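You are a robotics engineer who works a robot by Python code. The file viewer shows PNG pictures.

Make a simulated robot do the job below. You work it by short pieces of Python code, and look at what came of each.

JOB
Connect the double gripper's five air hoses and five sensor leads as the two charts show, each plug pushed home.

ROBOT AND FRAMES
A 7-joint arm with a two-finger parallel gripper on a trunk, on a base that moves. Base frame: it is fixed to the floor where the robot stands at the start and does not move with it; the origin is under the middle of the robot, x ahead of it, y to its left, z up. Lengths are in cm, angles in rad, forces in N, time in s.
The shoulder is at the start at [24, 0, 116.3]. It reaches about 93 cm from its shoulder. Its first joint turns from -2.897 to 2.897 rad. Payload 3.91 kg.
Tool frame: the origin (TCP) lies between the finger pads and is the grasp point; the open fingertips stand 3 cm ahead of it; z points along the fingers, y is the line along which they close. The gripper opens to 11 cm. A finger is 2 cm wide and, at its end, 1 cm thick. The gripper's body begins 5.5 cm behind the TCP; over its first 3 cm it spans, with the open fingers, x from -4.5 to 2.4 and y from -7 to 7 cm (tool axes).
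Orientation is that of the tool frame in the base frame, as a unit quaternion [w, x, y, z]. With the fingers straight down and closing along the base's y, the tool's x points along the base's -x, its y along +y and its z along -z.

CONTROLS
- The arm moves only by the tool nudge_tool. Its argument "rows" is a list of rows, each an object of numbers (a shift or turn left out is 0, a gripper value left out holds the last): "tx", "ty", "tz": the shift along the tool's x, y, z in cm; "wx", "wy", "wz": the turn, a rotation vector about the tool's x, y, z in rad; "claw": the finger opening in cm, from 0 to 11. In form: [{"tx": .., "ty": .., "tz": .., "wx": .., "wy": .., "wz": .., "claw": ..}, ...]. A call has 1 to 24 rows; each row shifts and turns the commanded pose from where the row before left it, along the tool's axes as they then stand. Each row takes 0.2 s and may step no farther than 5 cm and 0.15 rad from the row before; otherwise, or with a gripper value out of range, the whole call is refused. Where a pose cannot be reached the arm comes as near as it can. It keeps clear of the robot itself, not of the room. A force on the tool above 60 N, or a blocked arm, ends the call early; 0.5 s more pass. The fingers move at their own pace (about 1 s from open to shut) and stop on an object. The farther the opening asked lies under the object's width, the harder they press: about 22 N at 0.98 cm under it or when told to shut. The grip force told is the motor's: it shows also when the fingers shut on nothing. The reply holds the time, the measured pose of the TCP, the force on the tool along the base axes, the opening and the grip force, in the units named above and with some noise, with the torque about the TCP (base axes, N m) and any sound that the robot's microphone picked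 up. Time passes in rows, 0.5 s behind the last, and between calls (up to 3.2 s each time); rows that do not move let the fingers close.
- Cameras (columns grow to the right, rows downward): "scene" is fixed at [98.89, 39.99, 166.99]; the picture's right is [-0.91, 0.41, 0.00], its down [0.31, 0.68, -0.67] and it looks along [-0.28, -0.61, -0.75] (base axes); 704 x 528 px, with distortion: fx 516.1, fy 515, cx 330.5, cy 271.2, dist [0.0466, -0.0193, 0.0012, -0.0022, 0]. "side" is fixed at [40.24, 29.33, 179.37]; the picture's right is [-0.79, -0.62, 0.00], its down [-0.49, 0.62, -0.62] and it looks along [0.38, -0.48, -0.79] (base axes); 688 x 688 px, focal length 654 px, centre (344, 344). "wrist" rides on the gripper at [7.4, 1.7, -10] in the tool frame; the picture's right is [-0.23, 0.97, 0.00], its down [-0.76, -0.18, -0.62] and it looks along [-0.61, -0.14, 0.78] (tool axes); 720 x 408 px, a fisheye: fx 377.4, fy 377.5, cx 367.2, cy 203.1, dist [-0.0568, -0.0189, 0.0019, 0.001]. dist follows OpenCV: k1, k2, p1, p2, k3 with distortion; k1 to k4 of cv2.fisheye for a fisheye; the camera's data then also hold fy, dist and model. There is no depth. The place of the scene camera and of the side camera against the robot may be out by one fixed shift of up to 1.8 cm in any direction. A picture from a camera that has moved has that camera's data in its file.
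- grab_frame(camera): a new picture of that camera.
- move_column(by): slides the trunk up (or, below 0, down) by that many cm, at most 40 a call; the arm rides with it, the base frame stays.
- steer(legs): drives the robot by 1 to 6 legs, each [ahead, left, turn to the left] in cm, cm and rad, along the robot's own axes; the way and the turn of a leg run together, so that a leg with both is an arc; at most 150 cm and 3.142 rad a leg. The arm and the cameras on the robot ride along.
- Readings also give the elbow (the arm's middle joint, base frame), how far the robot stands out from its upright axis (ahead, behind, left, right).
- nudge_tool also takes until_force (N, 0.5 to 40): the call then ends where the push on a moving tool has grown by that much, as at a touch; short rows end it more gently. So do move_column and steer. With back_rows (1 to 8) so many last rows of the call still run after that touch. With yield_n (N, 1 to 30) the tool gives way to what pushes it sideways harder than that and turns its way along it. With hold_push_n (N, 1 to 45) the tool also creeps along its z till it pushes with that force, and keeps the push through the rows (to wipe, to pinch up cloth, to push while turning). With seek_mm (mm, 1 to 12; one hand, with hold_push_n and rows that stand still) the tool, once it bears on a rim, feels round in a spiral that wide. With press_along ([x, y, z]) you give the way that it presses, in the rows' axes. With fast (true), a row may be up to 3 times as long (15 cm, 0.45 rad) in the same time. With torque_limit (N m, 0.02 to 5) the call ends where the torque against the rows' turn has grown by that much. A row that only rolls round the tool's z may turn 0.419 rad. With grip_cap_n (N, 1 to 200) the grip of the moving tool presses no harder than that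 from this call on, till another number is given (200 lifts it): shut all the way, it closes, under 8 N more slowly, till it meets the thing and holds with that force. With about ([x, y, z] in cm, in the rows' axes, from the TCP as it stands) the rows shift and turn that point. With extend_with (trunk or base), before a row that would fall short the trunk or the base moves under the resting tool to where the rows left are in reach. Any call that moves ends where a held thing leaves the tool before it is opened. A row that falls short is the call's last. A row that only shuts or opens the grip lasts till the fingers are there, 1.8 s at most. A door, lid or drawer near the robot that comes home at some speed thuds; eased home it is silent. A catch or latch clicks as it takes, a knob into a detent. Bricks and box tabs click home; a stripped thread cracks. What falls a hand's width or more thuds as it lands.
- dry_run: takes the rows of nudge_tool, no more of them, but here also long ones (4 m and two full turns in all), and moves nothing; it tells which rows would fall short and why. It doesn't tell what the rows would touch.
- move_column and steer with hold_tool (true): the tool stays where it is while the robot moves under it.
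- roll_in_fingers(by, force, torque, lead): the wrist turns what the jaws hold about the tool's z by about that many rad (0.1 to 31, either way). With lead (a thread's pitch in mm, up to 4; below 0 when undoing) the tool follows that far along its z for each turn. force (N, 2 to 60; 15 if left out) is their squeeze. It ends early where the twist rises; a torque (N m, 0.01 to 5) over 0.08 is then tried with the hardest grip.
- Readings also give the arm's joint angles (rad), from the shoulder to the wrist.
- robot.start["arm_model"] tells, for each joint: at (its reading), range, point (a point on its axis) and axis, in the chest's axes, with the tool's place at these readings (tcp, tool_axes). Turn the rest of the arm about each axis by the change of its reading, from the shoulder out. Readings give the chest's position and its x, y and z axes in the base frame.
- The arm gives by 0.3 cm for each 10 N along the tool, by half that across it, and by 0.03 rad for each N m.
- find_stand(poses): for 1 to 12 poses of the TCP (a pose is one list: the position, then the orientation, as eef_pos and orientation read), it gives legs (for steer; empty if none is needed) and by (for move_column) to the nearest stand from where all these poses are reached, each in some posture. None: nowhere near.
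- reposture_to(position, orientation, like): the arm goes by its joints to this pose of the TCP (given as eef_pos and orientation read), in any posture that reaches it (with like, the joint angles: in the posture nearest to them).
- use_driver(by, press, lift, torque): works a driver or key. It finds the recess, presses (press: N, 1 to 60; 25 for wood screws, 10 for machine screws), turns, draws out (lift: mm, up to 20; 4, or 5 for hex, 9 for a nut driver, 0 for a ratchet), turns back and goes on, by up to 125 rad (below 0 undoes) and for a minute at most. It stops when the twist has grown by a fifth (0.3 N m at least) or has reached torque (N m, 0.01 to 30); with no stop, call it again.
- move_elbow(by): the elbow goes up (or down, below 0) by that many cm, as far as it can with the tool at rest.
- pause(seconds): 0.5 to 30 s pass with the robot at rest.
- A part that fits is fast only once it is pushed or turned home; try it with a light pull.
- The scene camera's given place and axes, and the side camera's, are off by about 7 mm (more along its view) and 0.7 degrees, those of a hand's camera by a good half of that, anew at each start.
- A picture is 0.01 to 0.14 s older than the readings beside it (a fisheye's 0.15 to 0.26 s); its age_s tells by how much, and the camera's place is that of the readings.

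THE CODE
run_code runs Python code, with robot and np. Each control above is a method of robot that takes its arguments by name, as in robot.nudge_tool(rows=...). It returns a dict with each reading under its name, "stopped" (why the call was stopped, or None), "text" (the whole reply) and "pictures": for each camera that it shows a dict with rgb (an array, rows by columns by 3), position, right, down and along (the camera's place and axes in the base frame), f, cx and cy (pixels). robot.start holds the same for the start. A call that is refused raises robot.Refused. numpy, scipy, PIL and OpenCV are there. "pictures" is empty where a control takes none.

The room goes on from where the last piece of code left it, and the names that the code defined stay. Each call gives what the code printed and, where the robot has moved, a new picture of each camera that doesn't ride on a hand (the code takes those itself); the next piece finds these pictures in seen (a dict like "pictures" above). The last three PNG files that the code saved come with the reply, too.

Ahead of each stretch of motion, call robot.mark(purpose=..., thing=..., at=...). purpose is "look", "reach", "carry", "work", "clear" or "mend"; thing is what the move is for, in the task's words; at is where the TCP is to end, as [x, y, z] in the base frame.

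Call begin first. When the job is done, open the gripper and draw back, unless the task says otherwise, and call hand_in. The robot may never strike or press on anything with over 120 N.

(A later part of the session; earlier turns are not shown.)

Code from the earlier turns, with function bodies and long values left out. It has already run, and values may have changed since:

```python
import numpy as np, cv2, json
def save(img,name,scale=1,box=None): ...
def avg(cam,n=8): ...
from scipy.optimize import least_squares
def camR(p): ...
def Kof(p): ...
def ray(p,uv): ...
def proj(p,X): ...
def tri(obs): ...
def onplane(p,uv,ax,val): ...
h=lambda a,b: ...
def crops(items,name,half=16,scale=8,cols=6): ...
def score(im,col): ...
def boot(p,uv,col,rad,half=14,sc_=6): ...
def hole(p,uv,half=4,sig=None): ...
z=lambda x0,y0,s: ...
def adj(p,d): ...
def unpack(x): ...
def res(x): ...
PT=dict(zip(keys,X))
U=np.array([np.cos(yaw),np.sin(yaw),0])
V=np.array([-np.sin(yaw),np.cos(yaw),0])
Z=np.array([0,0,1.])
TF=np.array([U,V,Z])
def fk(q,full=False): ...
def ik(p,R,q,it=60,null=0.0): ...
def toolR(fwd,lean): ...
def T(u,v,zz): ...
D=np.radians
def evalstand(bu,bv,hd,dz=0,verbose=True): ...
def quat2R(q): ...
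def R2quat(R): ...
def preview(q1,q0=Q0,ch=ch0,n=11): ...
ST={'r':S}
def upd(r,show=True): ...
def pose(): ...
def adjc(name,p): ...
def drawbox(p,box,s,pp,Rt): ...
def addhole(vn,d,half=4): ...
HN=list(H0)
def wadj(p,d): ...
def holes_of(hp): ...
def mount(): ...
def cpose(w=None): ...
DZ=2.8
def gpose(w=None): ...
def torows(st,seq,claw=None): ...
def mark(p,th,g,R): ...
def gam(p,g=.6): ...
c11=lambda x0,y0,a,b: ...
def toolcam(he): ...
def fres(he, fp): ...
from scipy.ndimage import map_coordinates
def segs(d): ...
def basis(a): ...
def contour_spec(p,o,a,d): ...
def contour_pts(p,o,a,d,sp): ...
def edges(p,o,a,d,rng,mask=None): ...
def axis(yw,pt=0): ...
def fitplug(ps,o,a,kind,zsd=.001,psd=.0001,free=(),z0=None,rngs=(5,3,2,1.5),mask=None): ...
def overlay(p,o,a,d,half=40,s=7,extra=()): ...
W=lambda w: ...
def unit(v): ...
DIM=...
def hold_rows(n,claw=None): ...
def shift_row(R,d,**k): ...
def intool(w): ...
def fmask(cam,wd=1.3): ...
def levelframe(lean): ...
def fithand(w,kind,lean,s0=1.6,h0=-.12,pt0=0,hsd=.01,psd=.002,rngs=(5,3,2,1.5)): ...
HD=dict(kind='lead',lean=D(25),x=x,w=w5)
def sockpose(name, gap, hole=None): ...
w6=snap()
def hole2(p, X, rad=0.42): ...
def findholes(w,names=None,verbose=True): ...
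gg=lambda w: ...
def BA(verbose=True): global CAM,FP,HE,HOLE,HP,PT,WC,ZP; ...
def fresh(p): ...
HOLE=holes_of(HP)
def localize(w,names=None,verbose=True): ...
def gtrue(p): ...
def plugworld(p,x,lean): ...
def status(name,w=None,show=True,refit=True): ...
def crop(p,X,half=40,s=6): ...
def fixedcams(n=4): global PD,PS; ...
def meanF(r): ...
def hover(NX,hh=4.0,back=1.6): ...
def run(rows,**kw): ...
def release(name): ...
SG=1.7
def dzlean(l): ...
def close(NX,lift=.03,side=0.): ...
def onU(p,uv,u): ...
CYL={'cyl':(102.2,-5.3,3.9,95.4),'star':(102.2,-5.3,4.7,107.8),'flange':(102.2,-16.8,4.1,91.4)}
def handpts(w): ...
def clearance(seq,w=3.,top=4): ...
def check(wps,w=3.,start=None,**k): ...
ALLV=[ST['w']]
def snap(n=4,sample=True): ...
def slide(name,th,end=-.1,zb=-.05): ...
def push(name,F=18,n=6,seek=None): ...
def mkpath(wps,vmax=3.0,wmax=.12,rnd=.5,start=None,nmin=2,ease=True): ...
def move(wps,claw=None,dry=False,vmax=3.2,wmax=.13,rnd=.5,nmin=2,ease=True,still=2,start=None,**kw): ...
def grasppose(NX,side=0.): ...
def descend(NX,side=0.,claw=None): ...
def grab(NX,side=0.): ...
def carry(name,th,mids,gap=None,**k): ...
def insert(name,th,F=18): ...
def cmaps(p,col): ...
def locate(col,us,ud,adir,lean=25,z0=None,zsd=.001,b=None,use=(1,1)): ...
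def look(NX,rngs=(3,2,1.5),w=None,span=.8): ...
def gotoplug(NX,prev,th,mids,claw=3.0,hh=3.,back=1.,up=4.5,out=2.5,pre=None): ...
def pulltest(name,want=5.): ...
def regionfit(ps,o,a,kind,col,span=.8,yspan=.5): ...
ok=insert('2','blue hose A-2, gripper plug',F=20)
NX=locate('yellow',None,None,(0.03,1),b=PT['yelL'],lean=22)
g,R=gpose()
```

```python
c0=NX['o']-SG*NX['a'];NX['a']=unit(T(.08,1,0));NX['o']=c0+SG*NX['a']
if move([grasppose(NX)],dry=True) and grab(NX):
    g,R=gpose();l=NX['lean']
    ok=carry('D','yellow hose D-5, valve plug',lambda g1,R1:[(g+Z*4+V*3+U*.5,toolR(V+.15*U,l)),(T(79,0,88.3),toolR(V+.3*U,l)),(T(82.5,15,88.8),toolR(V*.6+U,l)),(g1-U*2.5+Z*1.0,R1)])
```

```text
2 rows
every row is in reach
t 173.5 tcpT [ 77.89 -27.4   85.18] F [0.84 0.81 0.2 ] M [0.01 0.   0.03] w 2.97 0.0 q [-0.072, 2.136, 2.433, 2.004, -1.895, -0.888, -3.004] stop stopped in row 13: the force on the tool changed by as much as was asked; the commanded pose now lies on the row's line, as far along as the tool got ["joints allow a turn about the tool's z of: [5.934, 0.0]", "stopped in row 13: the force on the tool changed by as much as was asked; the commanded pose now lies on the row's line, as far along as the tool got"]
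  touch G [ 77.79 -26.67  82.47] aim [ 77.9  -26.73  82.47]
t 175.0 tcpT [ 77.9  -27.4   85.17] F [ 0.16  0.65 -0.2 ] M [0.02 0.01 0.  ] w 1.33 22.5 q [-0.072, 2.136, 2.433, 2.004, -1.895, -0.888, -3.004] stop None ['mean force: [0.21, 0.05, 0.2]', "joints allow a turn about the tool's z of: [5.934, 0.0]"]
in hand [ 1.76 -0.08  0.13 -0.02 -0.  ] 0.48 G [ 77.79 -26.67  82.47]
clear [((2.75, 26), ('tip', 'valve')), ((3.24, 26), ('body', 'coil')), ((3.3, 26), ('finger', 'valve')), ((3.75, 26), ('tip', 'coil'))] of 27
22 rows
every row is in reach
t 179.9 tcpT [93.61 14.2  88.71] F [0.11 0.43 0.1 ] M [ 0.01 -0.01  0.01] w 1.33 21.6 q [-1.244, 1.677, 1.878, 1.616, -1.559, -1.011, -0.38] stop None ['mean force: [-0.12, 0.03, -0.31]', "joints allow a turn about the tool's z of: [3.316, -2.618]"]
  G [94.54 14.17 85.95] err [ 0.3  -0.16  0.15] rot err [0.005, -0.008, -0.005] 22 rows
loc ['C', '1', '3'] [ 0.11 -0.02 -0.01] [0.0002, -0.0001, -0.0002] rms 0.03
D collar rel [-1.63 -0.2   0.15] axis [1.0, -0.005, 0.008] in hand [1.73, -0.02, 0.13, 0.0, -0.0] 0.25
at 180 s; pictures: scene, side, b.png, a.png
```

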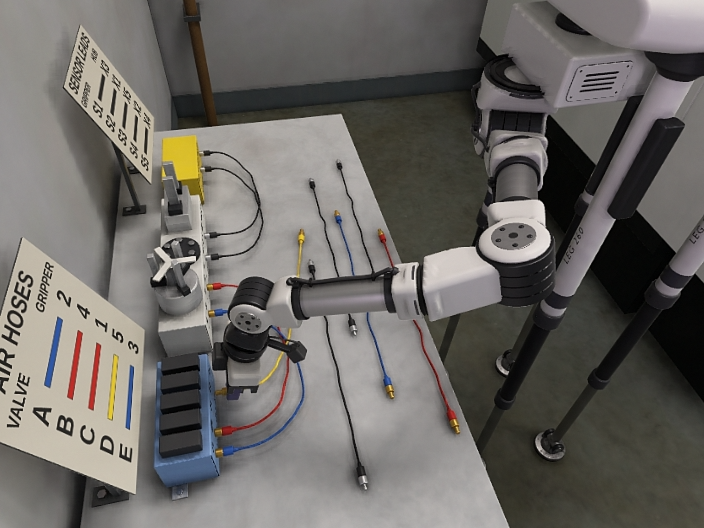

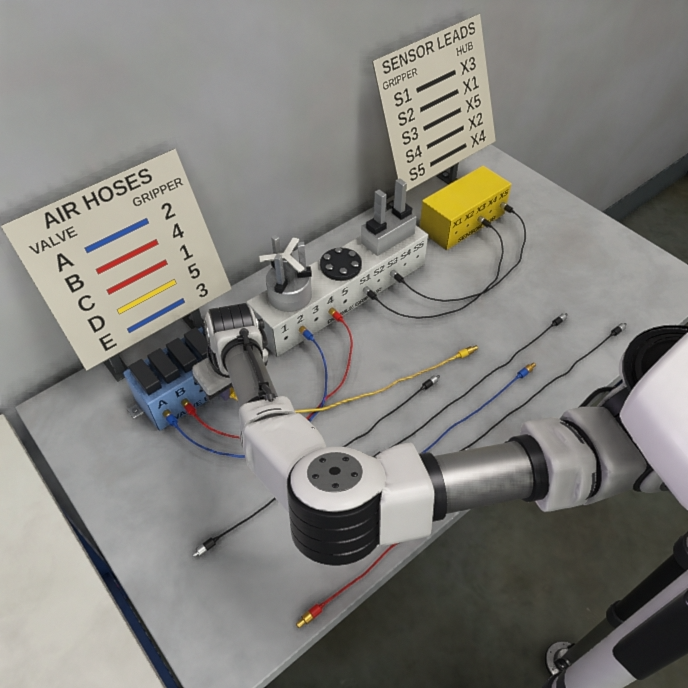

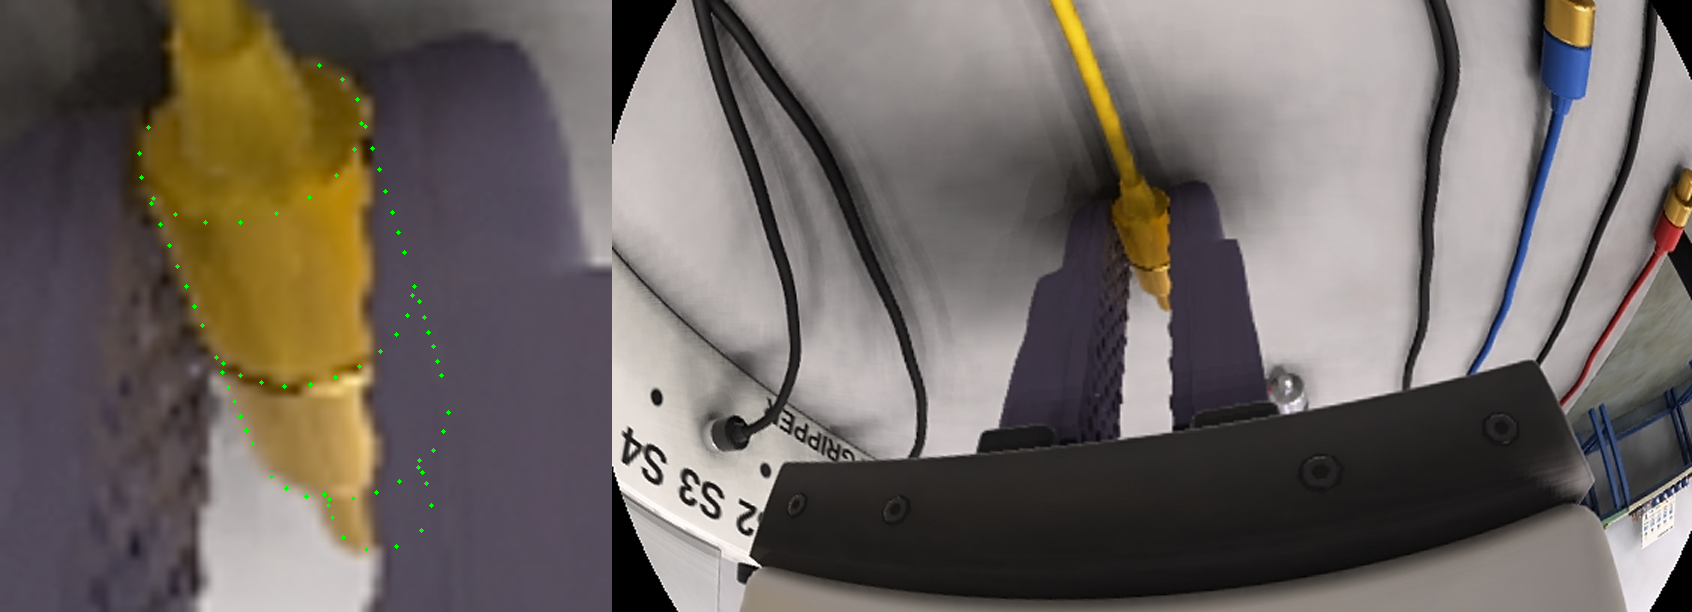

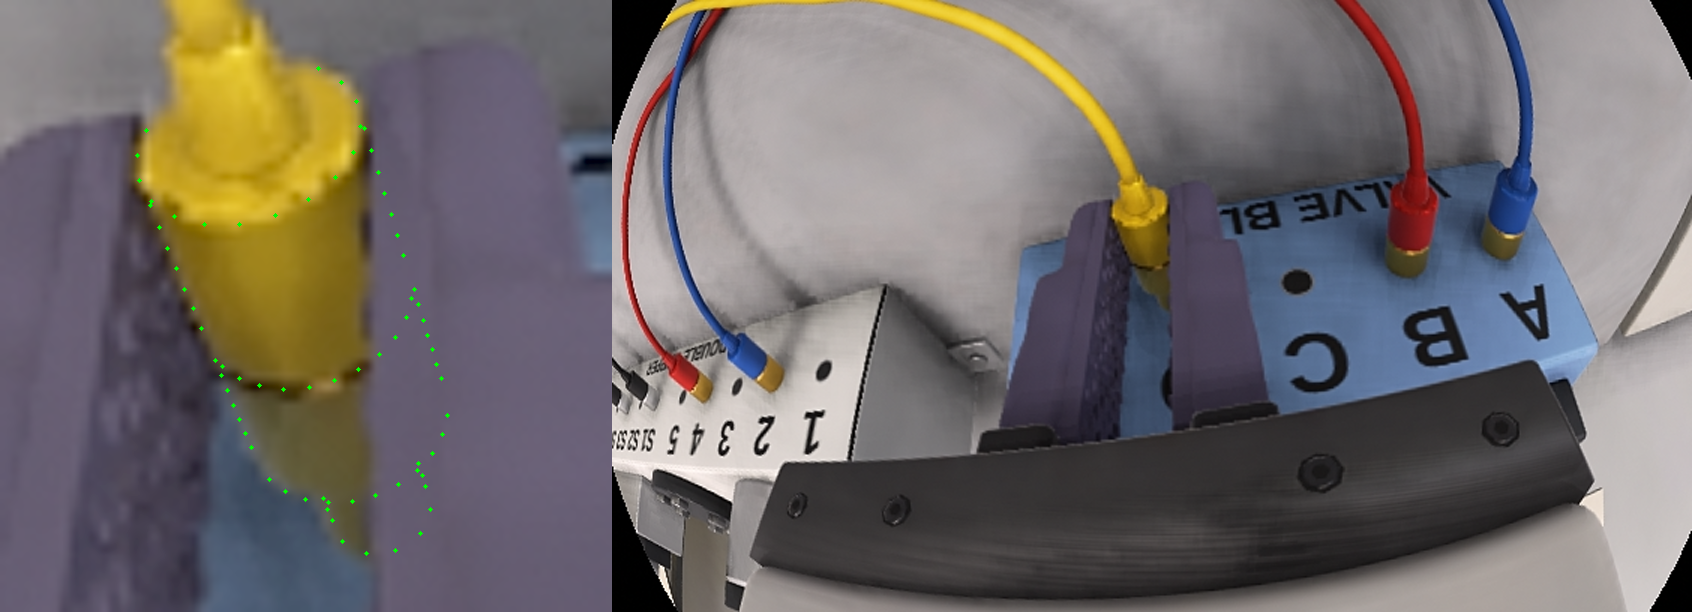

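```python
import io,contextlib
def quiet(f,*a,**k):
    with contextlib.redirect_stdout(io.StringIO()): return f(*a,**k)
def handmask(wd):
    m=np.zeros((408,720),np.uint8);tc=toolcam(HE)
    for s in(-1,1):
        for ys,zs in(((wd/2-.05,wd/2+1.15),(3.1,0)),((wd/2-.05,wd/2+1.9),(.9,-6))):
            P=[(x,s*y,z_) for x in(-1.15,1.15) for y in ys for z_ in np.linspace(*zs,5)];cv2.fillConvexPoly(m,cv2.convexHull(np.round(proj(tc,P)).astype(np.int32)),1)
    e=proj(tc,[(2.31,y,-5.4) for y in np.linspace(-5.7,5.7,20)]);cv2.fillPoly(m,[np.round(np.r_[e,[[665,320],[680,408],[70,408],[85,365]]]).astype(np.int32)],1)
    cv2.circle(m,(358,152),36,1,-1)
    yy,xx=np.mgrid[:408,:720];m[np.hypot(xx-367,yy-203)>368]=1
    return cv2.dilate(m,np.ones((5,5),np.uint8))
HM={1:handmask(1.3),3:handmask(3.0)|handmask(2.6)}
RES=.04;LZ=2.25
def rect(p,X,hv,hz,mask):
    a,b=np.meshgrid(np.arange(-round(hv/RES),round(hv/RES)+1)*RES,np.arange(-round(hz/RES),round(hz/RES)+1)*RES);Q=proj(p,X-a.reshape(-1,1)*V-b.reshape(-1,1)*Z)
    g=map_coordinates(p['rgb'].astype(np.float32).max(2),[Q[:,1],Q[:,0]],order=1).reshape(a.shape);bad=map_coordinates(mask.astype(np.float32),[Q[:,1],Q[:,0]],order=1,cval=1).reshape(a.shape)>0
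    return g,bad
def isclosed(w): f=w['rgb'][200:260,376:392].reshape(-1,3).mean(0);g=w['rgb'][200:260,333:341].reshape(-1,3).mean(0);return f.max()<125 and g.max()<125 and f[2]>f[1] and g[2]>g[1]
LOC=[]
for i,w in enumerate([w6]+ALLV):
    p,d,n=quiet(localize,w)
    if n>=3 and isclosed(w): LOC.append((i,w,p,n))
print(len(ALLV),[(i,n) for i,w,p,n in LOC])
TPL={};cands={k:[] for k in HN}
for i,w,p,n in LOC:
    for k in HN:
        X=HOLE[k]+Z*LZ;c=X-p['position'];dist=np.linalg.norm(c)
        if unit(c)@p['along']<.4 or unit(c)@U<.5: continue
        g,bad=rect(p,X,1.6,1.2,HM[1])
        if bad.mean()<.01: cands[k].append((dist/(unit(c)@U)*(1+.5/n),i,g))
tiles=[]
for k in HN:
    if cands[k]:
        c=min(cands[k],key=lambda x:x[0]);TPL[k]=c[2];t=np.clip(c[2]/np.percentile(c[2],90)*220,0,255).astype(np.uint8);print(k,c[1],round(c[0],1),end='; ')
    else: t=np.zeros((61,81),np.uint8)
    tiles.append(t)
save(np.vstack([np.hstack(tiles[i:i+5]) for i in range(0,20,5)]),'c.png',2)
```

```text
37 [(0, 4), (1, 3), (2, 3), (3, 3), (4, 3), (6, 3), (7, 7), (8, 8), (9, 8), (10, 8), (13, 3), (14, 5), (15, 5), (16, 5), (18, 3), (19, 6), (20, 6), (21, 6), (22, 6), (25, 3), (26, 4), (27, 4), (28, 4), (31, 5), (32, 5), (33, 5), (34, 5), (37, 3)]
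A 37 27.3; B 37 23.1; D 18 26.5; E 34 29.7; 1 22 22.9; 2 22 19.2; 3 10 24.6; 4 10 20.0; 5 10 17.5; S1 22 26.2; S2 19 32.5; S3 19 40.3; S4 10 29.4; S5 7 36.7; X1 4 24.2; X2 0 25.2; X3 0 21.7; X5 4 30.8;
at 180 s; pictures: c.png
```

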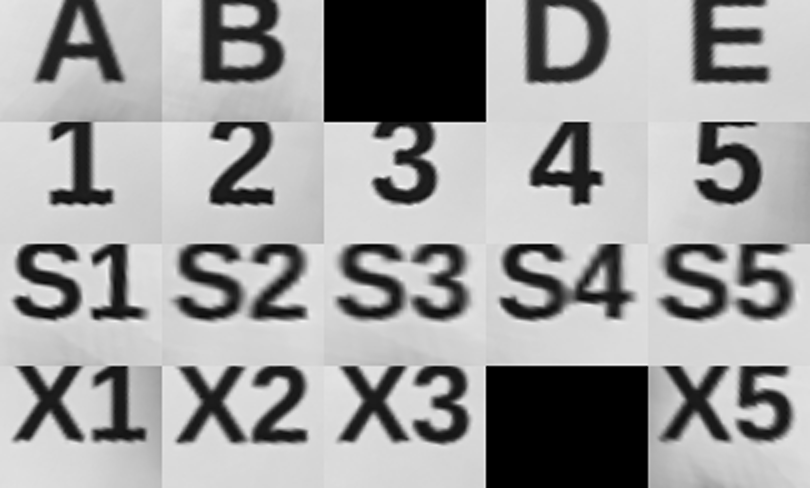

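```python
LZ=2.65
def normimg(g): bg=cv2.GaussianBlur(cv2.morphologyEx(g,cv2.MORPH_CLOSE,np.ones((23,23),np.uint8)),(0,0),5);return cv2.GaussianBlur(g/(bg+1),(0,0),1.2)
def learn():
    for k in HN:
        best=None
        for i,w,p,n in LOC:
            X=HOLE[k]+Z*LZ;c=X-p['position'];dist=np.linalg.norm(c)
            if unit(c)@p['along']<.4 or unit(c)@U<.5: continue
            g,bad=rect(p,X,1.56 if k[0] in'SX' else 1.24,1.16,HM[1]);sc_=dist/(unit(c)@U)*(1+1./n)*(1+4*bad.mean())
            if bad.mean()<.25 and(best is None or sc_<best[0]): best=(sc_,normimg(g),bad,i)
        if best: TPL[k]=best[1:]
TPL={};learn();print({k:v[2] for k,v in TPL.items()})
def findlabels(p,mask,m=.56):
    o={}
    for k,(t,tb,_) in TPL.items():
        X=HOLE[k]+Z*LZ;c=X-p['position']
        if np.linalg.norm(c)>30 or unit(c)@p['along']<.45 or unit(c)@U<.45: continue
        hv,hz=(t.shape[1]//2)*RES,(t.shape[0]//2)*RES;g,bad=rect(p,X,hv+m,hz+m,mask);n=round(m/RES)
        val=~(tb|cv2.dilate(bad.astype(np.uint8),np.ones((9,9),np.uint8))[n:-n,n:-n].astype(bool))
        if val.mean()<.6: continue
        r=cv2.matchTemplate(normimg(g),t,cv2.TM_CCOEFF_NORMED,mask=val.astype(np.float32));r=np.nan_to_num(r);j,i=np.unravel_index(r.argmax(),r.shape)
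        if r[j,i]<.88 or min(i,j)==0 or i==r.shape[1]-1 or j==r.shape[0]-1: continue
        di=.5*(r[j,i-1]-r[j,i+1])/(r[j,i-1]-2*r[j,i]+r[j,i+1]);dj=.5*(r[j-1,i]-r[j+1,i])/(r[j-1,i]-2*r[j,i]+r[j+1,i])
        o[k]=proj(p,X-(i+di-n)*RES*V-(j+dj-n)*RES*Z)
    return o
def localize(w,names=None,verbose=True,holes=True):
    p=W(w);f=findholes(w,names,False) if holes else {};fl=findlabels(p,HM[1] if ST['r']['gripper_width']<1.6 else HM[3])
    if not f and not fl: print('no landmarks');return p,np.zeros(6),0
    X=np.array([HOLE[k] for k in f]+[HOLE[k]+Z*LZ for k in fl]);u=np.array(list(f.values())+list(fl.values()));sg=np.array([.15]*len(f)+[.3]*len(fl))[:,None]
    s=least_squares(lambda d:np.r_[((proj(adj(p,d),X).reshape(-1,2)-u)/sg).ravel(),d[:3]/.18,d[3:]/.0015],np.zeros(6),loss='soft_l1',f_scale=1.5)
    if verbose: print('loc',list(f),list(fl),TF@s.x[:3],(TF@s.x[3:]).round(4).tolist(),'rms',(np.sqrt(np.mean(s.fun[:-6]**2))).round(2))
    return adj(p,s.x),s.x,len(X)
for i,w,p,n in LOC[::2]+LOC[-1:]:
    p2,d,n2=quiet(localize,w,holes=False);print(i,n,n2,TF@(gtrue(p2)[0]-gtrue(p)[0]))
status('D',ST['w'],False)
```

```text
{'A': 37, 'B': 37, 'C': 27, 'D': 16, 'E': 34, '1': 22, '2': 22, '3': 10, '4': 10, '5': 10, 'S1': 6, 'S2': 19, 'S3': 9, 'S4': 10, 'S5': 7, 'X1': 4, 'X2': 0, 'X3': 0, 'X5': 4}
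0 4 3 [-0.    0.    0.01]
2 3 2 [-0.02 -0.   -0.  ]
4 3 2 [-0.    0.01 -0.  ]
7 7 7 [-0.01 -0.01  0.  ]
9 8 7 [-0.01 -0.01 -0.  ]
13 3 0 [-0.36 -0.05 -0.12]
15 5 2 [-0.15  0.14  0.12]
18 3 2 [-0.1  -0.02  0.03]
20 6 7 [-0.02 -0.02  0.01]
22 6 7 [-0.02 -0.01  0.01]
26 4 3 [-0.09  0.06  0.02]
28 4 3 [-0.07  0.05  0.03]
32 5 7 [-0.02 -0.02  0.01]
34 5 8 [-0.02 -0.01  0.01]
37 3 5 [-0.02 -0.01  0.01]
loc ['C', '1', '3'] ['A', 'B', '1', '2', '3'] [ 0.1  -0.02 -0.02] [0.0002, -0.0005, -0.0003] rms 0.41
D collar rel [-1.63 -0.2   0.16] axis [1.0, -0.006, 0.008] in hand [1.73, -0.02, 0.13, 0.0, -0.0] 0.25
at 180 s; pictures: none, as the robot has not moved
```

```python
ok=insert('D','yellow hose D-5, valve plug',F=20);print(ok)
NX=locate('yellow',(301,239),(464,354),(-.3,-1),lean=25)
```

```text
t 182.5 tcpT [94.81 14.4  88.42] F [-0.08  0.8  -0.1 ] M [-0.01  0.01  0.01] w 1.33 21.8 q [-1.21, 1.677, 1.88, 1.555, -1.604, -1.025, -0.34] stop stopped in row 9: the force on the tool changed by as much as was asked; the commanded pose now lies on the row's line, as far along as the tool got ["joints allow a turn about the tool's z of: [3.316, -2.618]", "stopped in row 9: the force on the tool changed by as much as was asked; the commanded pose now lies on the row's line, as far along as the tool got"]
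loc ['C', '1', '3'] ['A', 'B', '1', '2', '3'] [0.24 0.04 0.03] [0.0005, -0.0008, -0.0025] rms 0.49
D collar rel [-0.44  0.01 -0.05] axis [1.0, -0.006, -0.007] in hand [1.73, -0.07, 0.13, -0.02, -0.0] 0.33
t 184.1 tcpT [95.46 14.35 88.68] F [-19.16  -3.21   0.7 ] M [-0.08  0.42 -0.04] w 1.33 21.9 q [-1.182, 1.669, 1.873, 1.51, -1.62, -1.052, -0.319] stop None ['mean force: [-11.77, 1.19, 1.03]', "joints allow a turn about the tool's z of: [3.316, -2.618]", 'heard: snap']
loc ['C', '1', '3'] ['A', 'B', 'C', '1', '2'] [ 0.26 -0.    0.04] [0.0011, -0.001, -0.0012] rms 0.54
D collar rel [ 0.1   0.01 -0.05] axis [1.0, -0.005, -0.026] in hand [1.74, -0.07, 0.13, -0.02, 0.0] 0.33
t 185.5 tcpT [95.32 14.34 88.41] F [ 8.29 -0.38 -1.8 ] M [-0.03 -0.17  0.04] w 1.33 21.6 q [-1.204, 1.669, 1.871, 1.546, -1.588, -1.025, -0.344] stop None ['mean force: [7.12, -1.5, -1.39]', "joints allow a turn about the tool's z of: [3.316, -2.618]"]
loc ['C', '1', '3'] ['A', 'B', '1', '2'] [ 0.18 -0.05 -0.03] [0.0001, -0.0007, -0.0007] rms 0.45
D collar rel [ 0.08  0.01 -0.06] axis [1.0, -0.005, 0.002] in hand [1.73, -0.07, 0.13, -0.02, -0.0] 0.32
PULL [ 7.28  0.11 -1.39] moved [-0.02 -0.   -0.01]
True
region [ 75.8  -25.52  82.64] [-0.21 -0.98  0.  ] 44.8
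at 186 s; pictures: scene, side, a.png, c.png
```

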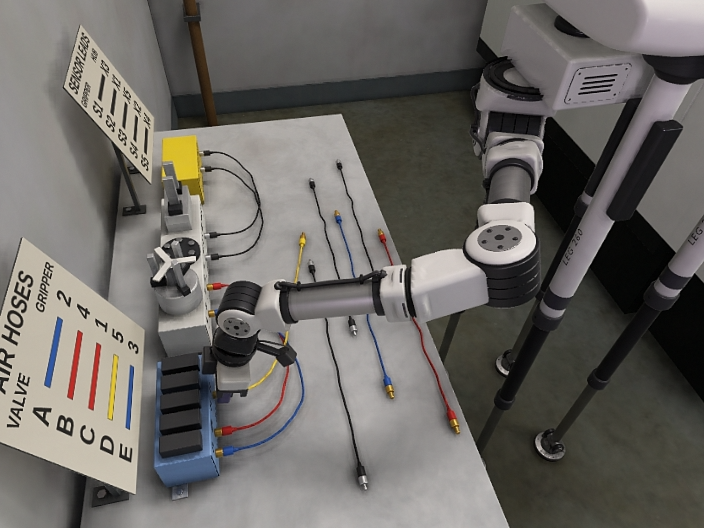

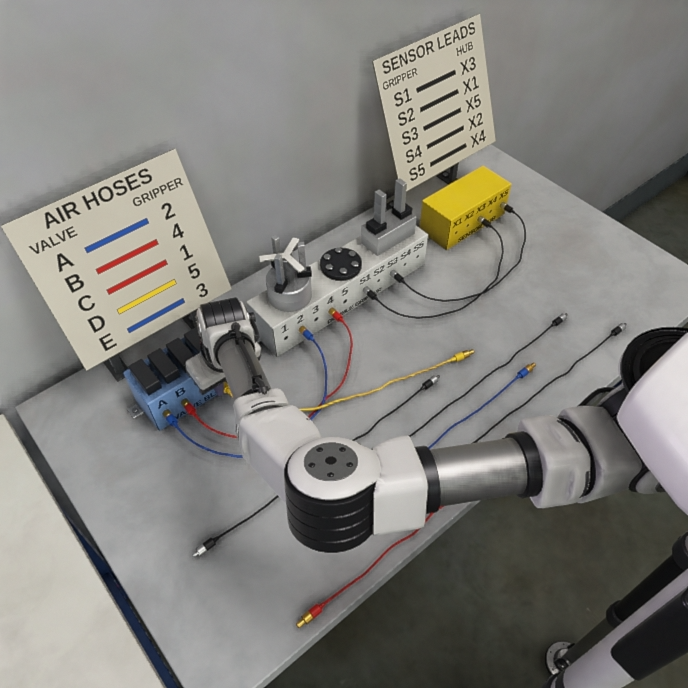

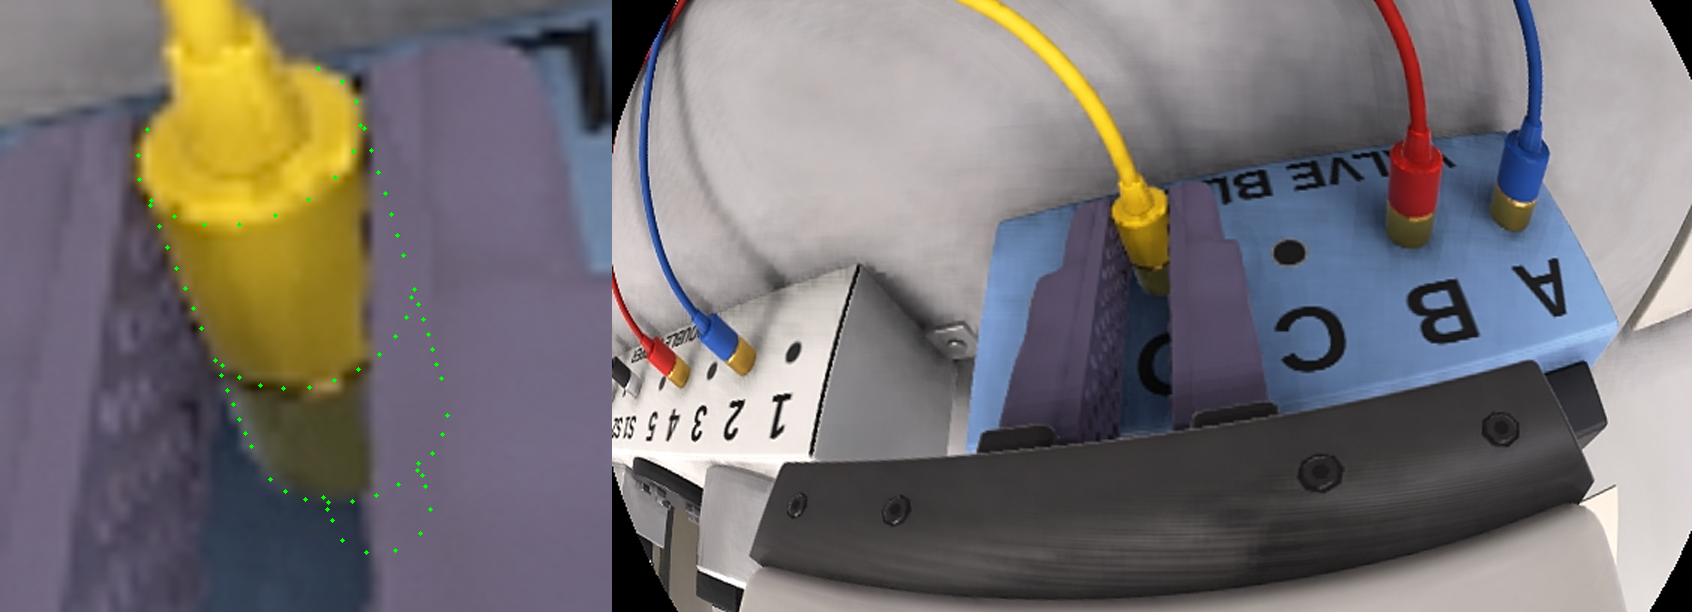

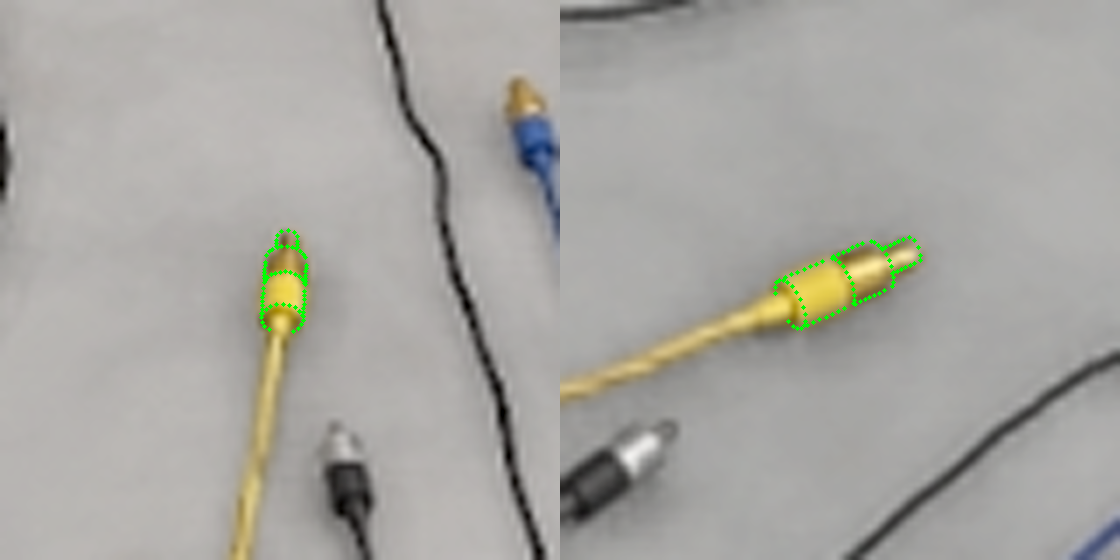

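```python
LOC.append((len(ALLV),ST['w'],ST['p'],6));learn();print({k:v[2] for k,v in TPL.items()})
gotoplug(NX,'yellow hose D-5, valve plug','yellow hose D-5, gripper plug',[(T(83,-3,91),toolR(U-V*1.1,D(20)))])
```

```text
{'A': 40, 'B': 40, 'C': 27, 'D': 16, 'E': 34, '1': 22, '2': 22, '3': 10, '4': 10, '5': 10, 'S1': 6, 'S2': 19, 'S3': 9, 'S4': 10, 'S5': 7, 'X1': 4, 'X2': 0, 'X3': 0, 'X5': 4}
clear [((1.38, 0), ('tip', 'valve')), ((1.94, 0), ('finger', 'valve')), ((2.38, 0), ('tip', 'coil')), ((2.94, 0), ('finger', 'coil'))] of 26
21 rows
every row is in reach
t 186.7 tcpT [95.27 14.55 88.5 ] F [-0.34  0.13 -0.4 ] M [-0.01 -0.01  0.01] w 2.61 0.2 q [-1.204, 1.667, 1.871, 1.545, -1.588, -1.026, -0.342] stop None ['mean force: [0.36, -0.58, -0.92]', "joints allow a turn about the tool's z of: [3.316, -2.618]"]
t 191.6 tcpT [ 76.5  -21.89  88.21] F [-0.01  0.51  0.3 ] M [-0.03  0.   -0.03] w 3.01 0.2 q [-1.014, 1.541, 1.815, 2.182, -1.684, -1.04, 0.688] stop None ['mean force: [-0.11, -0.54, -0.33]', "joints allow a turn about the tool's z of: [2.269, -4.189]"]
  G [ 76.33 -23.07  85.62] err [-0.03 -0.19 -0.02] rot err [0.001, 0.004, 0.007] 22 rows
loc ['S5'] [] [-0.01 -0.   -0.  ] [-0.0, 0.0, -0.0] rms 0.0
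region [ 75.64 -25.26  82.64] [-0.23 -0.97  0.  ] 25.7
plug [ 75.66 -25.28  82.64] [-0.26 -0.97  0.  ] 0.44 moved [-0.14  0.23 -0.  ]
at 192 s; pictures: scene, side, a.png
```

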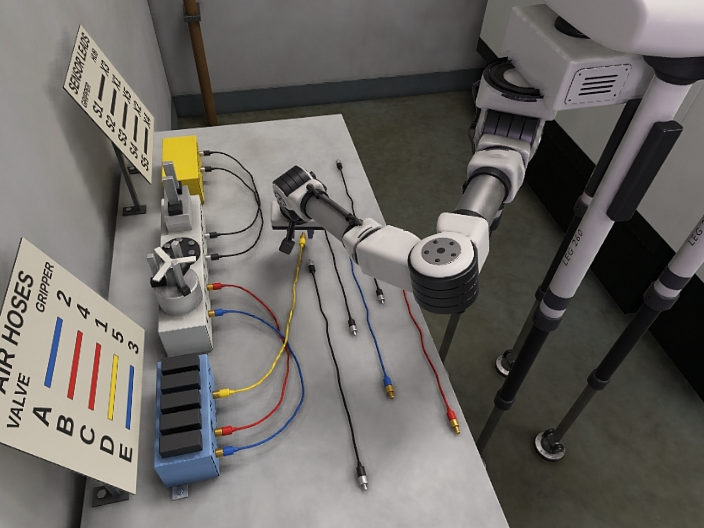

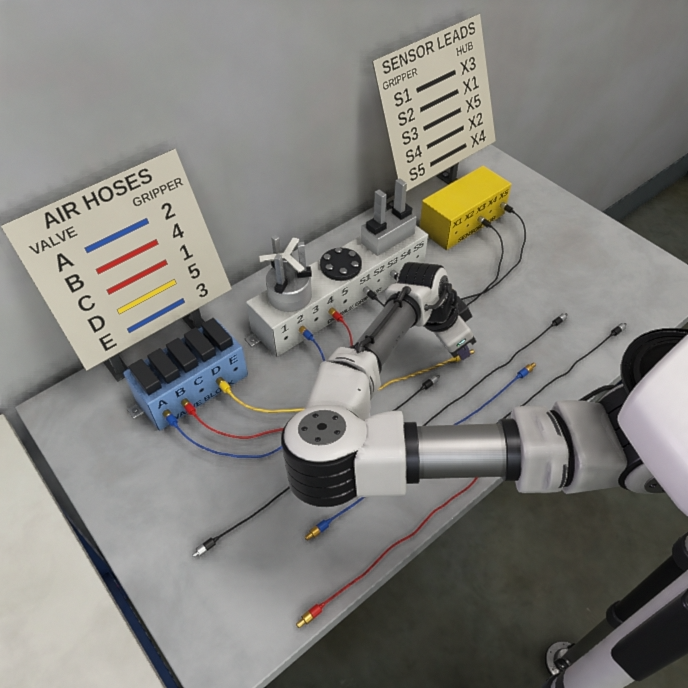

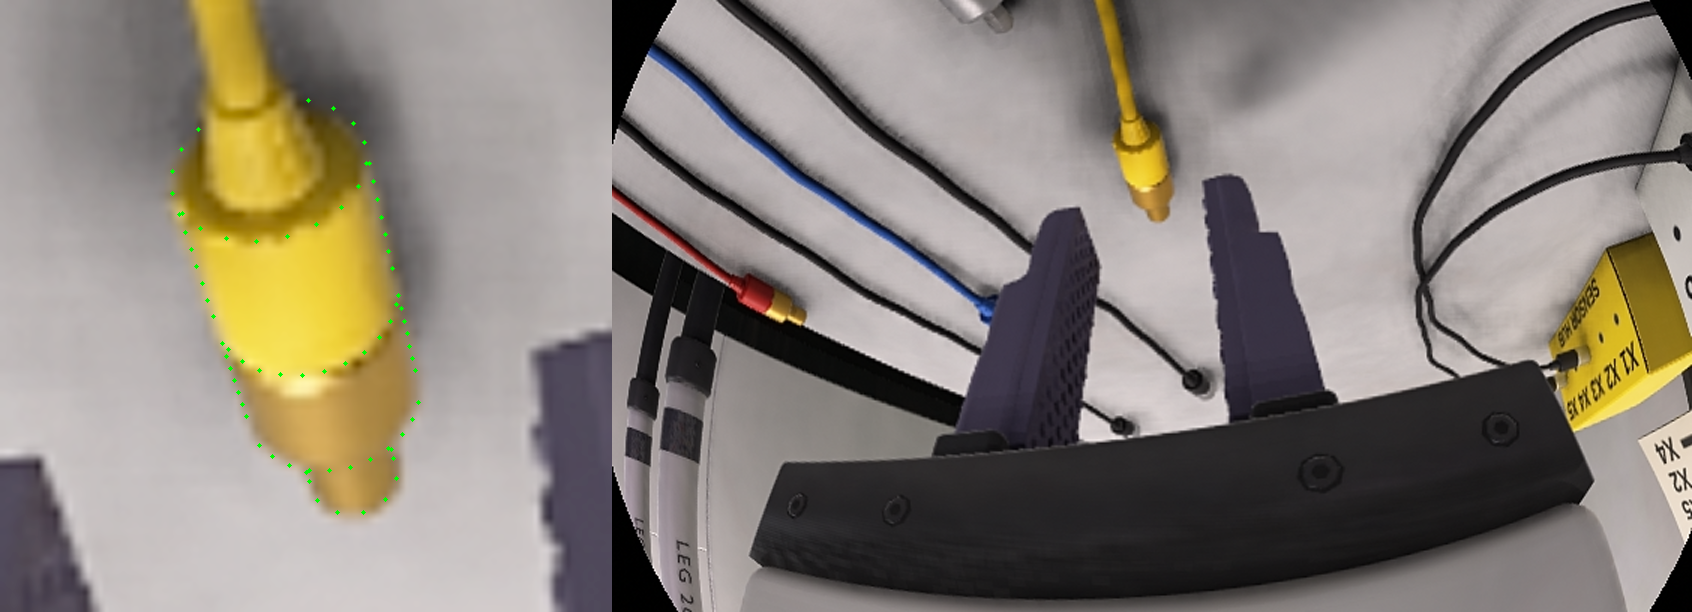

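```python
if grab(NX):
    g,R=gpose();l=NX['lean']
    ok=carry('5','yellow hose D-5, gripper plug',lambda g1,R1:[(g+Z*3.5+U*1.5,R),(T(85.5,-18,87.8),toolR(U-.6*V,l)),(g1-U*3+Z*.5,R1)])
```

```text
t 194.7 tcpT [ 76.24 -22.57  85.21] F [-0.01  0.51  0.2 ] M [ 0.02 -0.01 -0.02] w 2.98 0.1 q [-0.983, 1.487, 1.88, 2.14, -1.634, -1.025, 0.756] stop stopped in row 13: the force on the tool changed by as much as was asked; the commanded pose now lies on the row's line, as far along as the tool got ["joints allow a turn about the tool's z of: [2.094, -4.538]", "stopped in row 13: the force on the tool changed by as much as was asked; the commanded pose now lies on the row's line, as far along as the tool got"]
  touch G [ 76.11 -23.63  82.59] aim [ 76.1  -23.64  82.62]
t 196.2 tcpT [ 76.36 -22.48  85.16] F [ 0.22 -0.05 -0.4 ] M [-0.   -0.03 -0.03] w 1.33 22.2 q [-0.981, 1.485, 1.878, 2.136, -1.634, -1.026, 0.757] stop None ['mean force: [0.19, -0.09, 0.05]', "joints allow a turn about the tool's z of: [2.094, -4.538]"]
in hand [ 1.83 -0.04 -0.02  0.   -0.  ] 0.34 G [ 76.06 -23.67  82.58]
clear [((2.84, 21), ('tip', 'grip')), ((3.01, 21), ('tip', 'flange')), ((3.81, 21), ('finger', 'grip')), ((3.92, 21), ('finger', 'flange'))] of 22
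20 rows
every row is in reach
t 200.7 tcpT [ 93.04 -14.06  88.53] F [ 0.23  0.36 -0.5 ] M [-0.01  0.01 -0.03] w 1.33 22.5 q [-0.92, 1.497, 1.758, 1.981, -1.023, -1.239, -1.176] stop None ['mean force: [0.01, -0.44, 0.23]', "joints allow a turn about the tool's z of: [4.538, -2.793]"]
  G [ 94.25 -14.06  86.03] err [0.09 0.12 0.08] rot err [-0.0, -0.001, 0.0] 20 rows
loc ['1', '3', 'S2', 'S4', 'S5'] ['1', '2', '3', 'S2', 'S3', 'S4', 'S5'] [ 0.12 -0.01 -0.05] [-0.0009, 0.0, -0.0009] rms 0.19
5 collar rel [-1.73  0.09  0.03] axis [1.0, -0.0, 0.001] in hand [1.89, -0.08, -0.02, -0.01, 0.0] 0.37
at 201 s; pictures: scene, side, b.png, a.png
```

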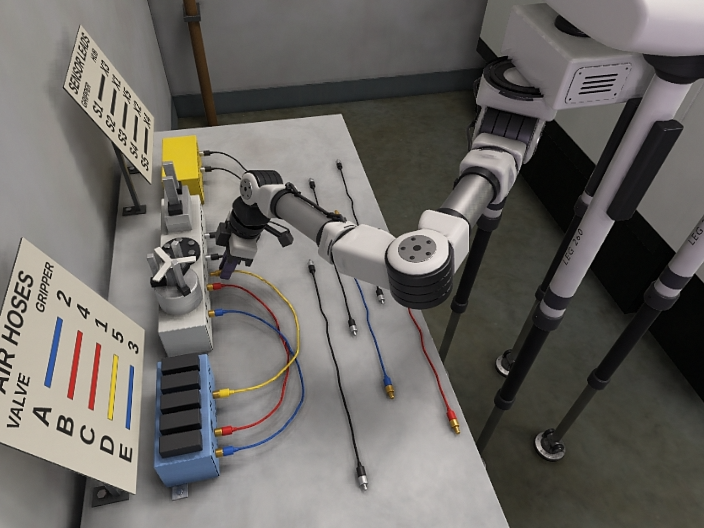

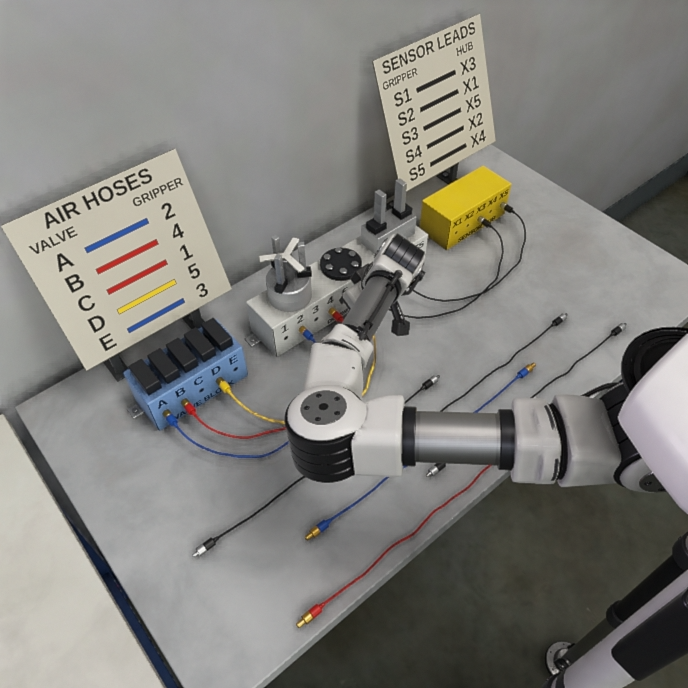

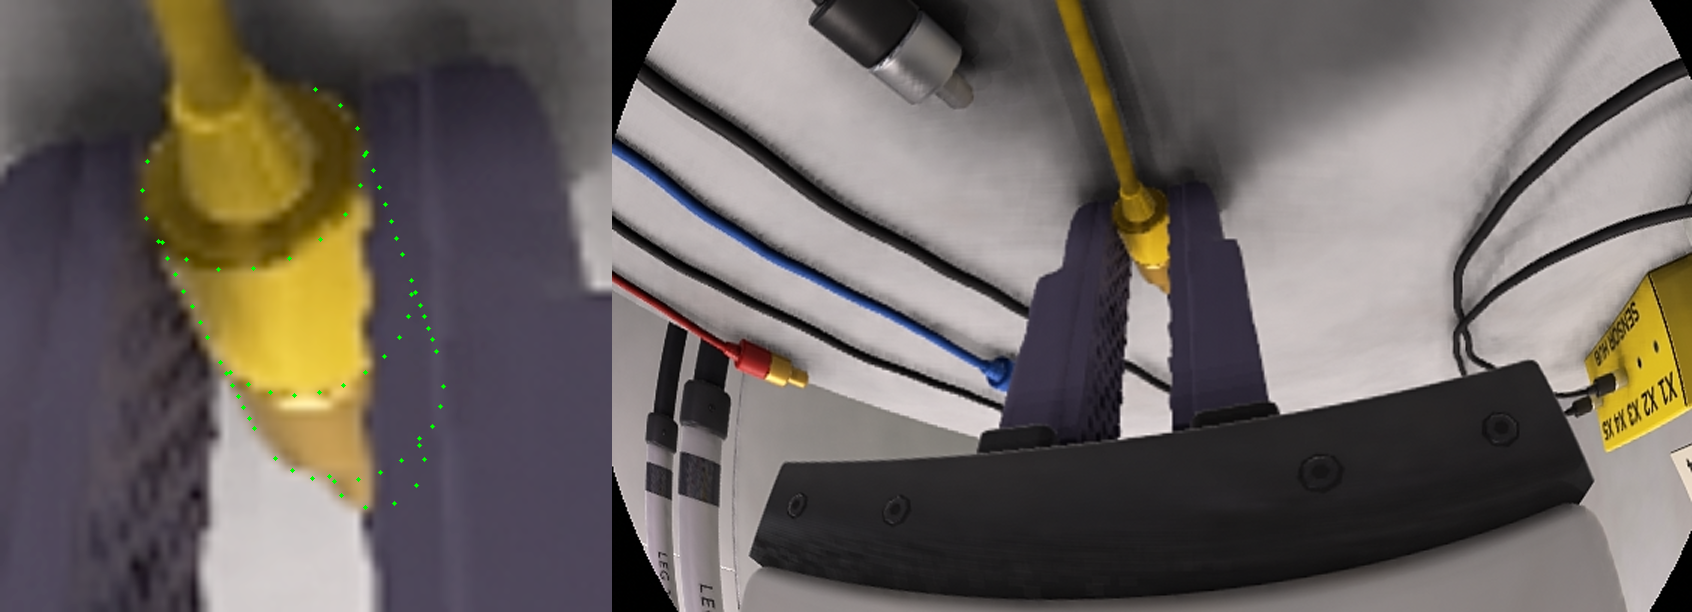

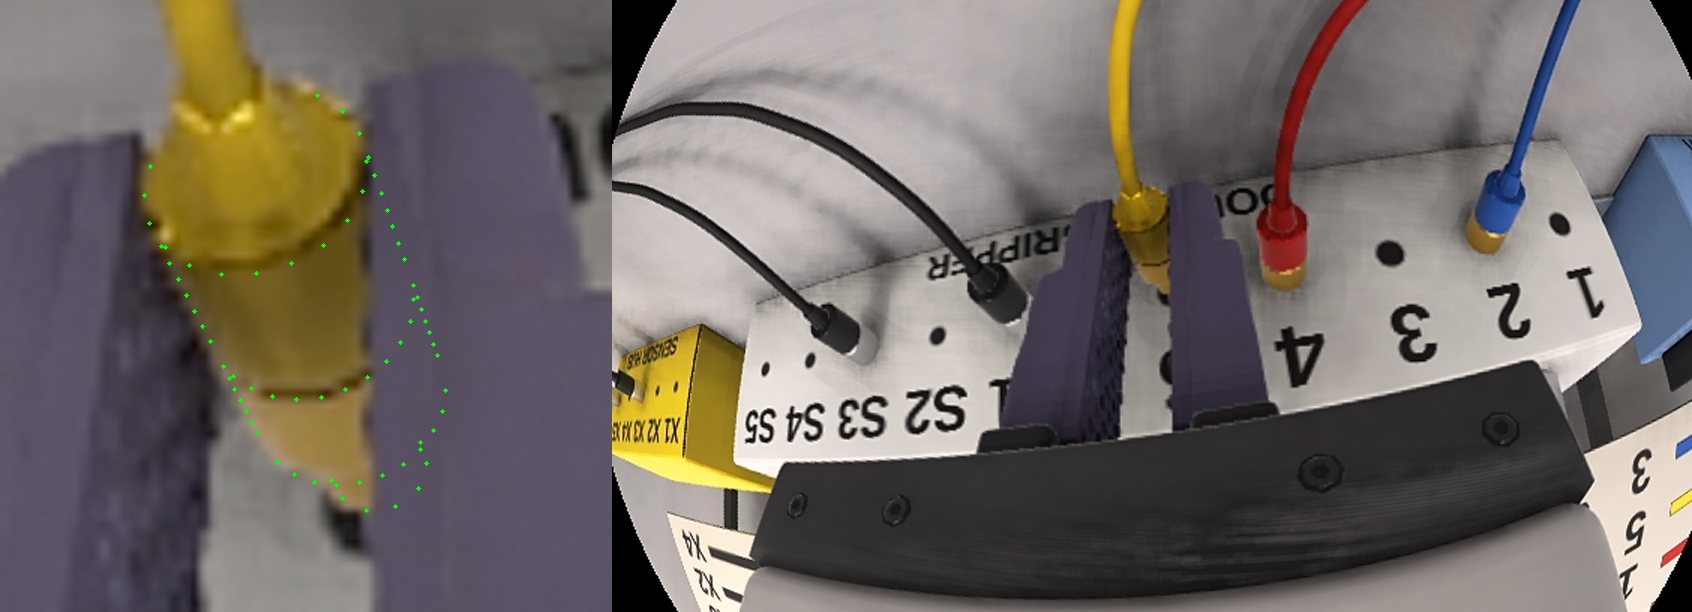

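```python
def fitpitch(w,x0,kind,lean,rngs=(3,2,1.5)):
    Rl=levelframe(lean);p=intool(w);c=dict(p);c['position']=Rl@(p['position']-[0,0,DZ])
    for k in('right','down','along'): c[k]=Rl@p[k]
    tm=fmask(p['position']);mask=lambda P,u:tm(P@Rl+[0,0,DZ],u);d=DIM[kind];piv=-.35*np.sin(lean)/np.sin(D(25))
    def un(y): a=axis(0,y[2]);return np.array([piv,y[1],x0[2]])+(y[0]-piv)*a,a
    y=np.array([x0[0],-.03,0.])
    for rg in rngs:
        sp,u,n,wt=edges(c,*un(y),d,rg,mask)
        s=least_squares(lambda y:np.r_[((proj(c,contour_pts(c,*un(y),d,sp)[0])-u)*n).sum(1)*wt,.4*(y[1]+.03)/.02,.4*y[2]/.3],y,loss='cauchy',f_scale=.6);y=s.x
    return y,un(y),c
for w in(HD['w'],ST['w']): print(fitpitch(w,HD['x'],'hose',HD['lean'])[0].round(3).tolist())
tiles=[]
for w in(HD['w'],ST['w']):
    im=cv2.resize(w['rgb'][110:205,320:390],None,fx=10,fy=10,interpolation=cv2.INTER_CUBIC).copy()
    im[::100,::4]=(0,255,255);tiles.append(im)
save(np.hstack(tiles),'c.png')
```

```text
[1.821, -0.055, -0.011]
[1.847, -0.04, 0.088]
at 201 s; pictures: c.png
```

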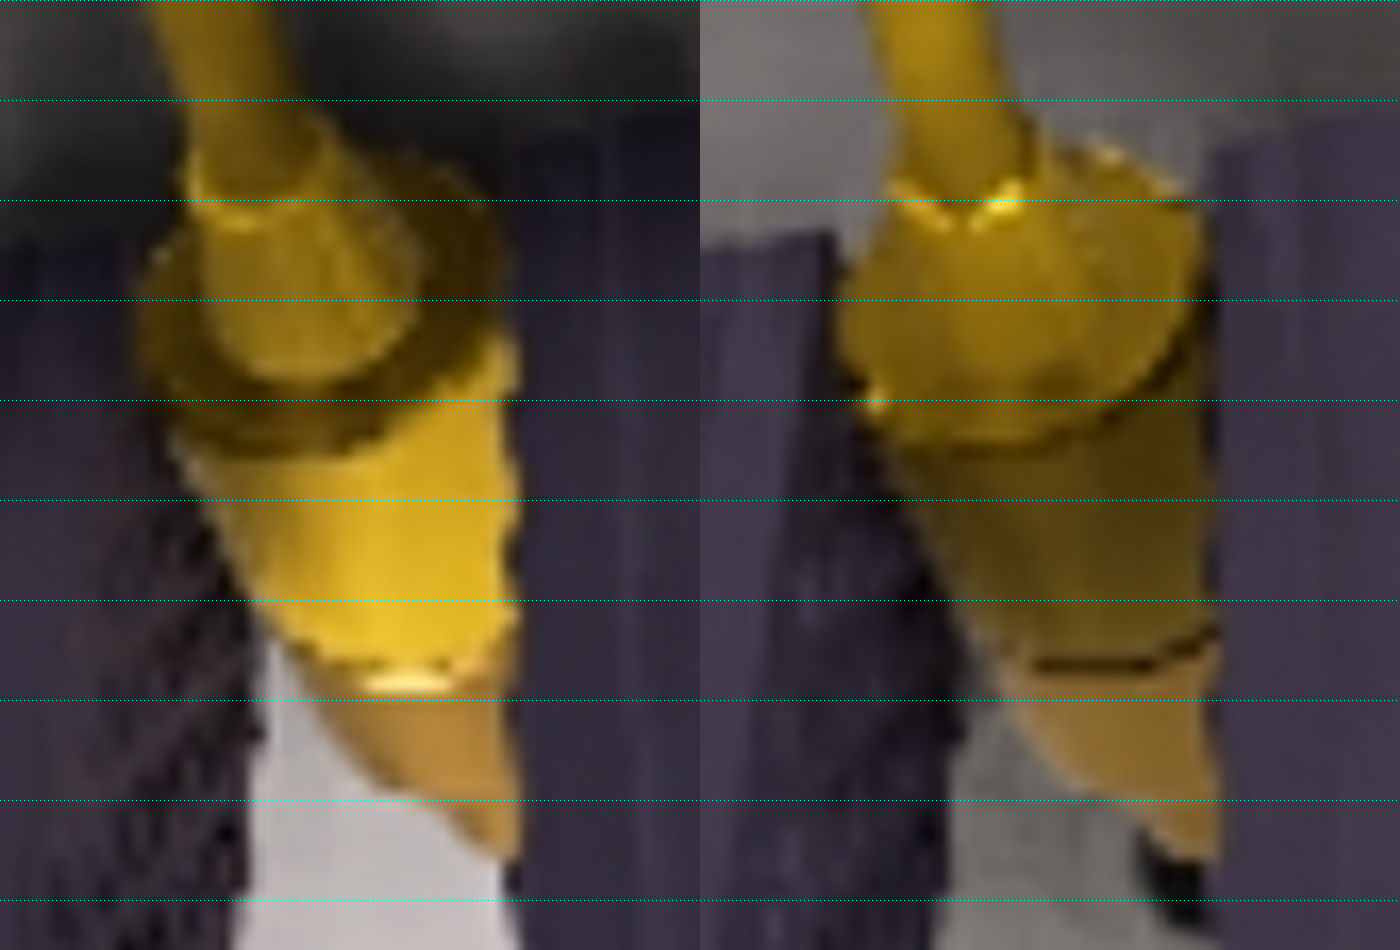

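```python
ok=insert('5','yellow hose D-5, gripper plug',F=20);print(ok)
NX=locate('black',None,None,(0,-1),b=PT['cR'],lean=25)
```

```text
t 203.4 tcpT [ 94.54 -14.18  88.56] F [ 1.69 -0.23 -0.2 ] M [0.04 0.01 0.01] w 1.33 22.0 q [-0.892, 1.491, 1.747, 1.927, -1.038, -1.237, -1.148] stop stopped in row 9: the force on the tool changed by as much as was asked; the commanded pose now lies on the row's line, as far along as the tool got ["joints allow a turn about the tool's z of: [4.538, -2.793]", "stopped in row 9: the force on the tool changed by as much as was asked; the commanded pose now lies on the row's line, as far along as the tool got"]
loc ['1', '3', 'S2', 'S4', 'S5'] ['1', '2', '3', 'S2', 'S3', 'S4', 'S5'] [ 0.2  -0.07 -0.09] [-0.0013, -0.0002, -0.0001] rms 0.25
5 collar rel [-0.46 -0.01 -0.02] axis [1.0, 0.003, -0.006] in hand [1.75, -0.05, -0.02, -0.0, -0.0] 0.3
t 204.7 tcpT [ 95.08 -14.2   88.51] F [-19.78   4.03  -0.2 ] M [0.11 0.34 0.15] w 1.33 22.8 q [-0.878, 1.487, 1.742, 1.899, -1.052, -1.239, -1.126] stop None ['mean force: [-10.09, 5.36, 0.24]', "joints allow a turn about the tool's z of: [4.363, -2.793]", 'heard: snap']
loc ['1', '3', 'S2', 'S4', 'S5'] ['1', '2', '3', '4', 'S2', 'S3', 'S4', 'S5'] [ 0.27  0.04 -0.01] [-0.0009, -0.0006, -0.0015] rms 0.43
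5 collar rel [ 0.06 -0.01 -0.02] axis [1.0, -0.001, -0.013] in hand [1.75, -0.05, -0.02, -0.0, 0.0] 0.31
t 206.2 tcpT [ 94.95 -14.1   88.43] F [ 7.94 -0.66 -1.6 ] M [-0.01 -0.17 -0.06] w 1.33 22.1 q [-0.894, 1.48, 1.744, 1.923, -1.014, -1.232, -1.145] stop None ['mean force: [6.99, -2.27, -1.42]', "joints allow a turn about the tool's z of: [4.538, -2.793]"]
loc ['1', '3', 'S2', 'S4', 'S5'] ['1', '2', '3', 'S2', 'S3', 'S4', 'S5'] [ 0.03 -0.16 -0.15] [-0.0, 0.0002, -0.0014] rms 0.27
5 collar rel [ 0.04 -0.01 -0.04] axis [1.0, -0.001, 0.014] in hand [1.73, -0.05, -0.02, -0.0, 0.0] 0.29
PULL [ 7.32 -0.67 -1.42] moved [-0.01  0.01 -0.02]
True
region [ 75.63 -16.69  82.64] [ 0.04 -1.    0.  ] 37.4
edge [ 75.52 -16.77  82.64] [-0. -1.  0.] 0.26
at 206 s; pictures: scene, side, a.png, c.png
```

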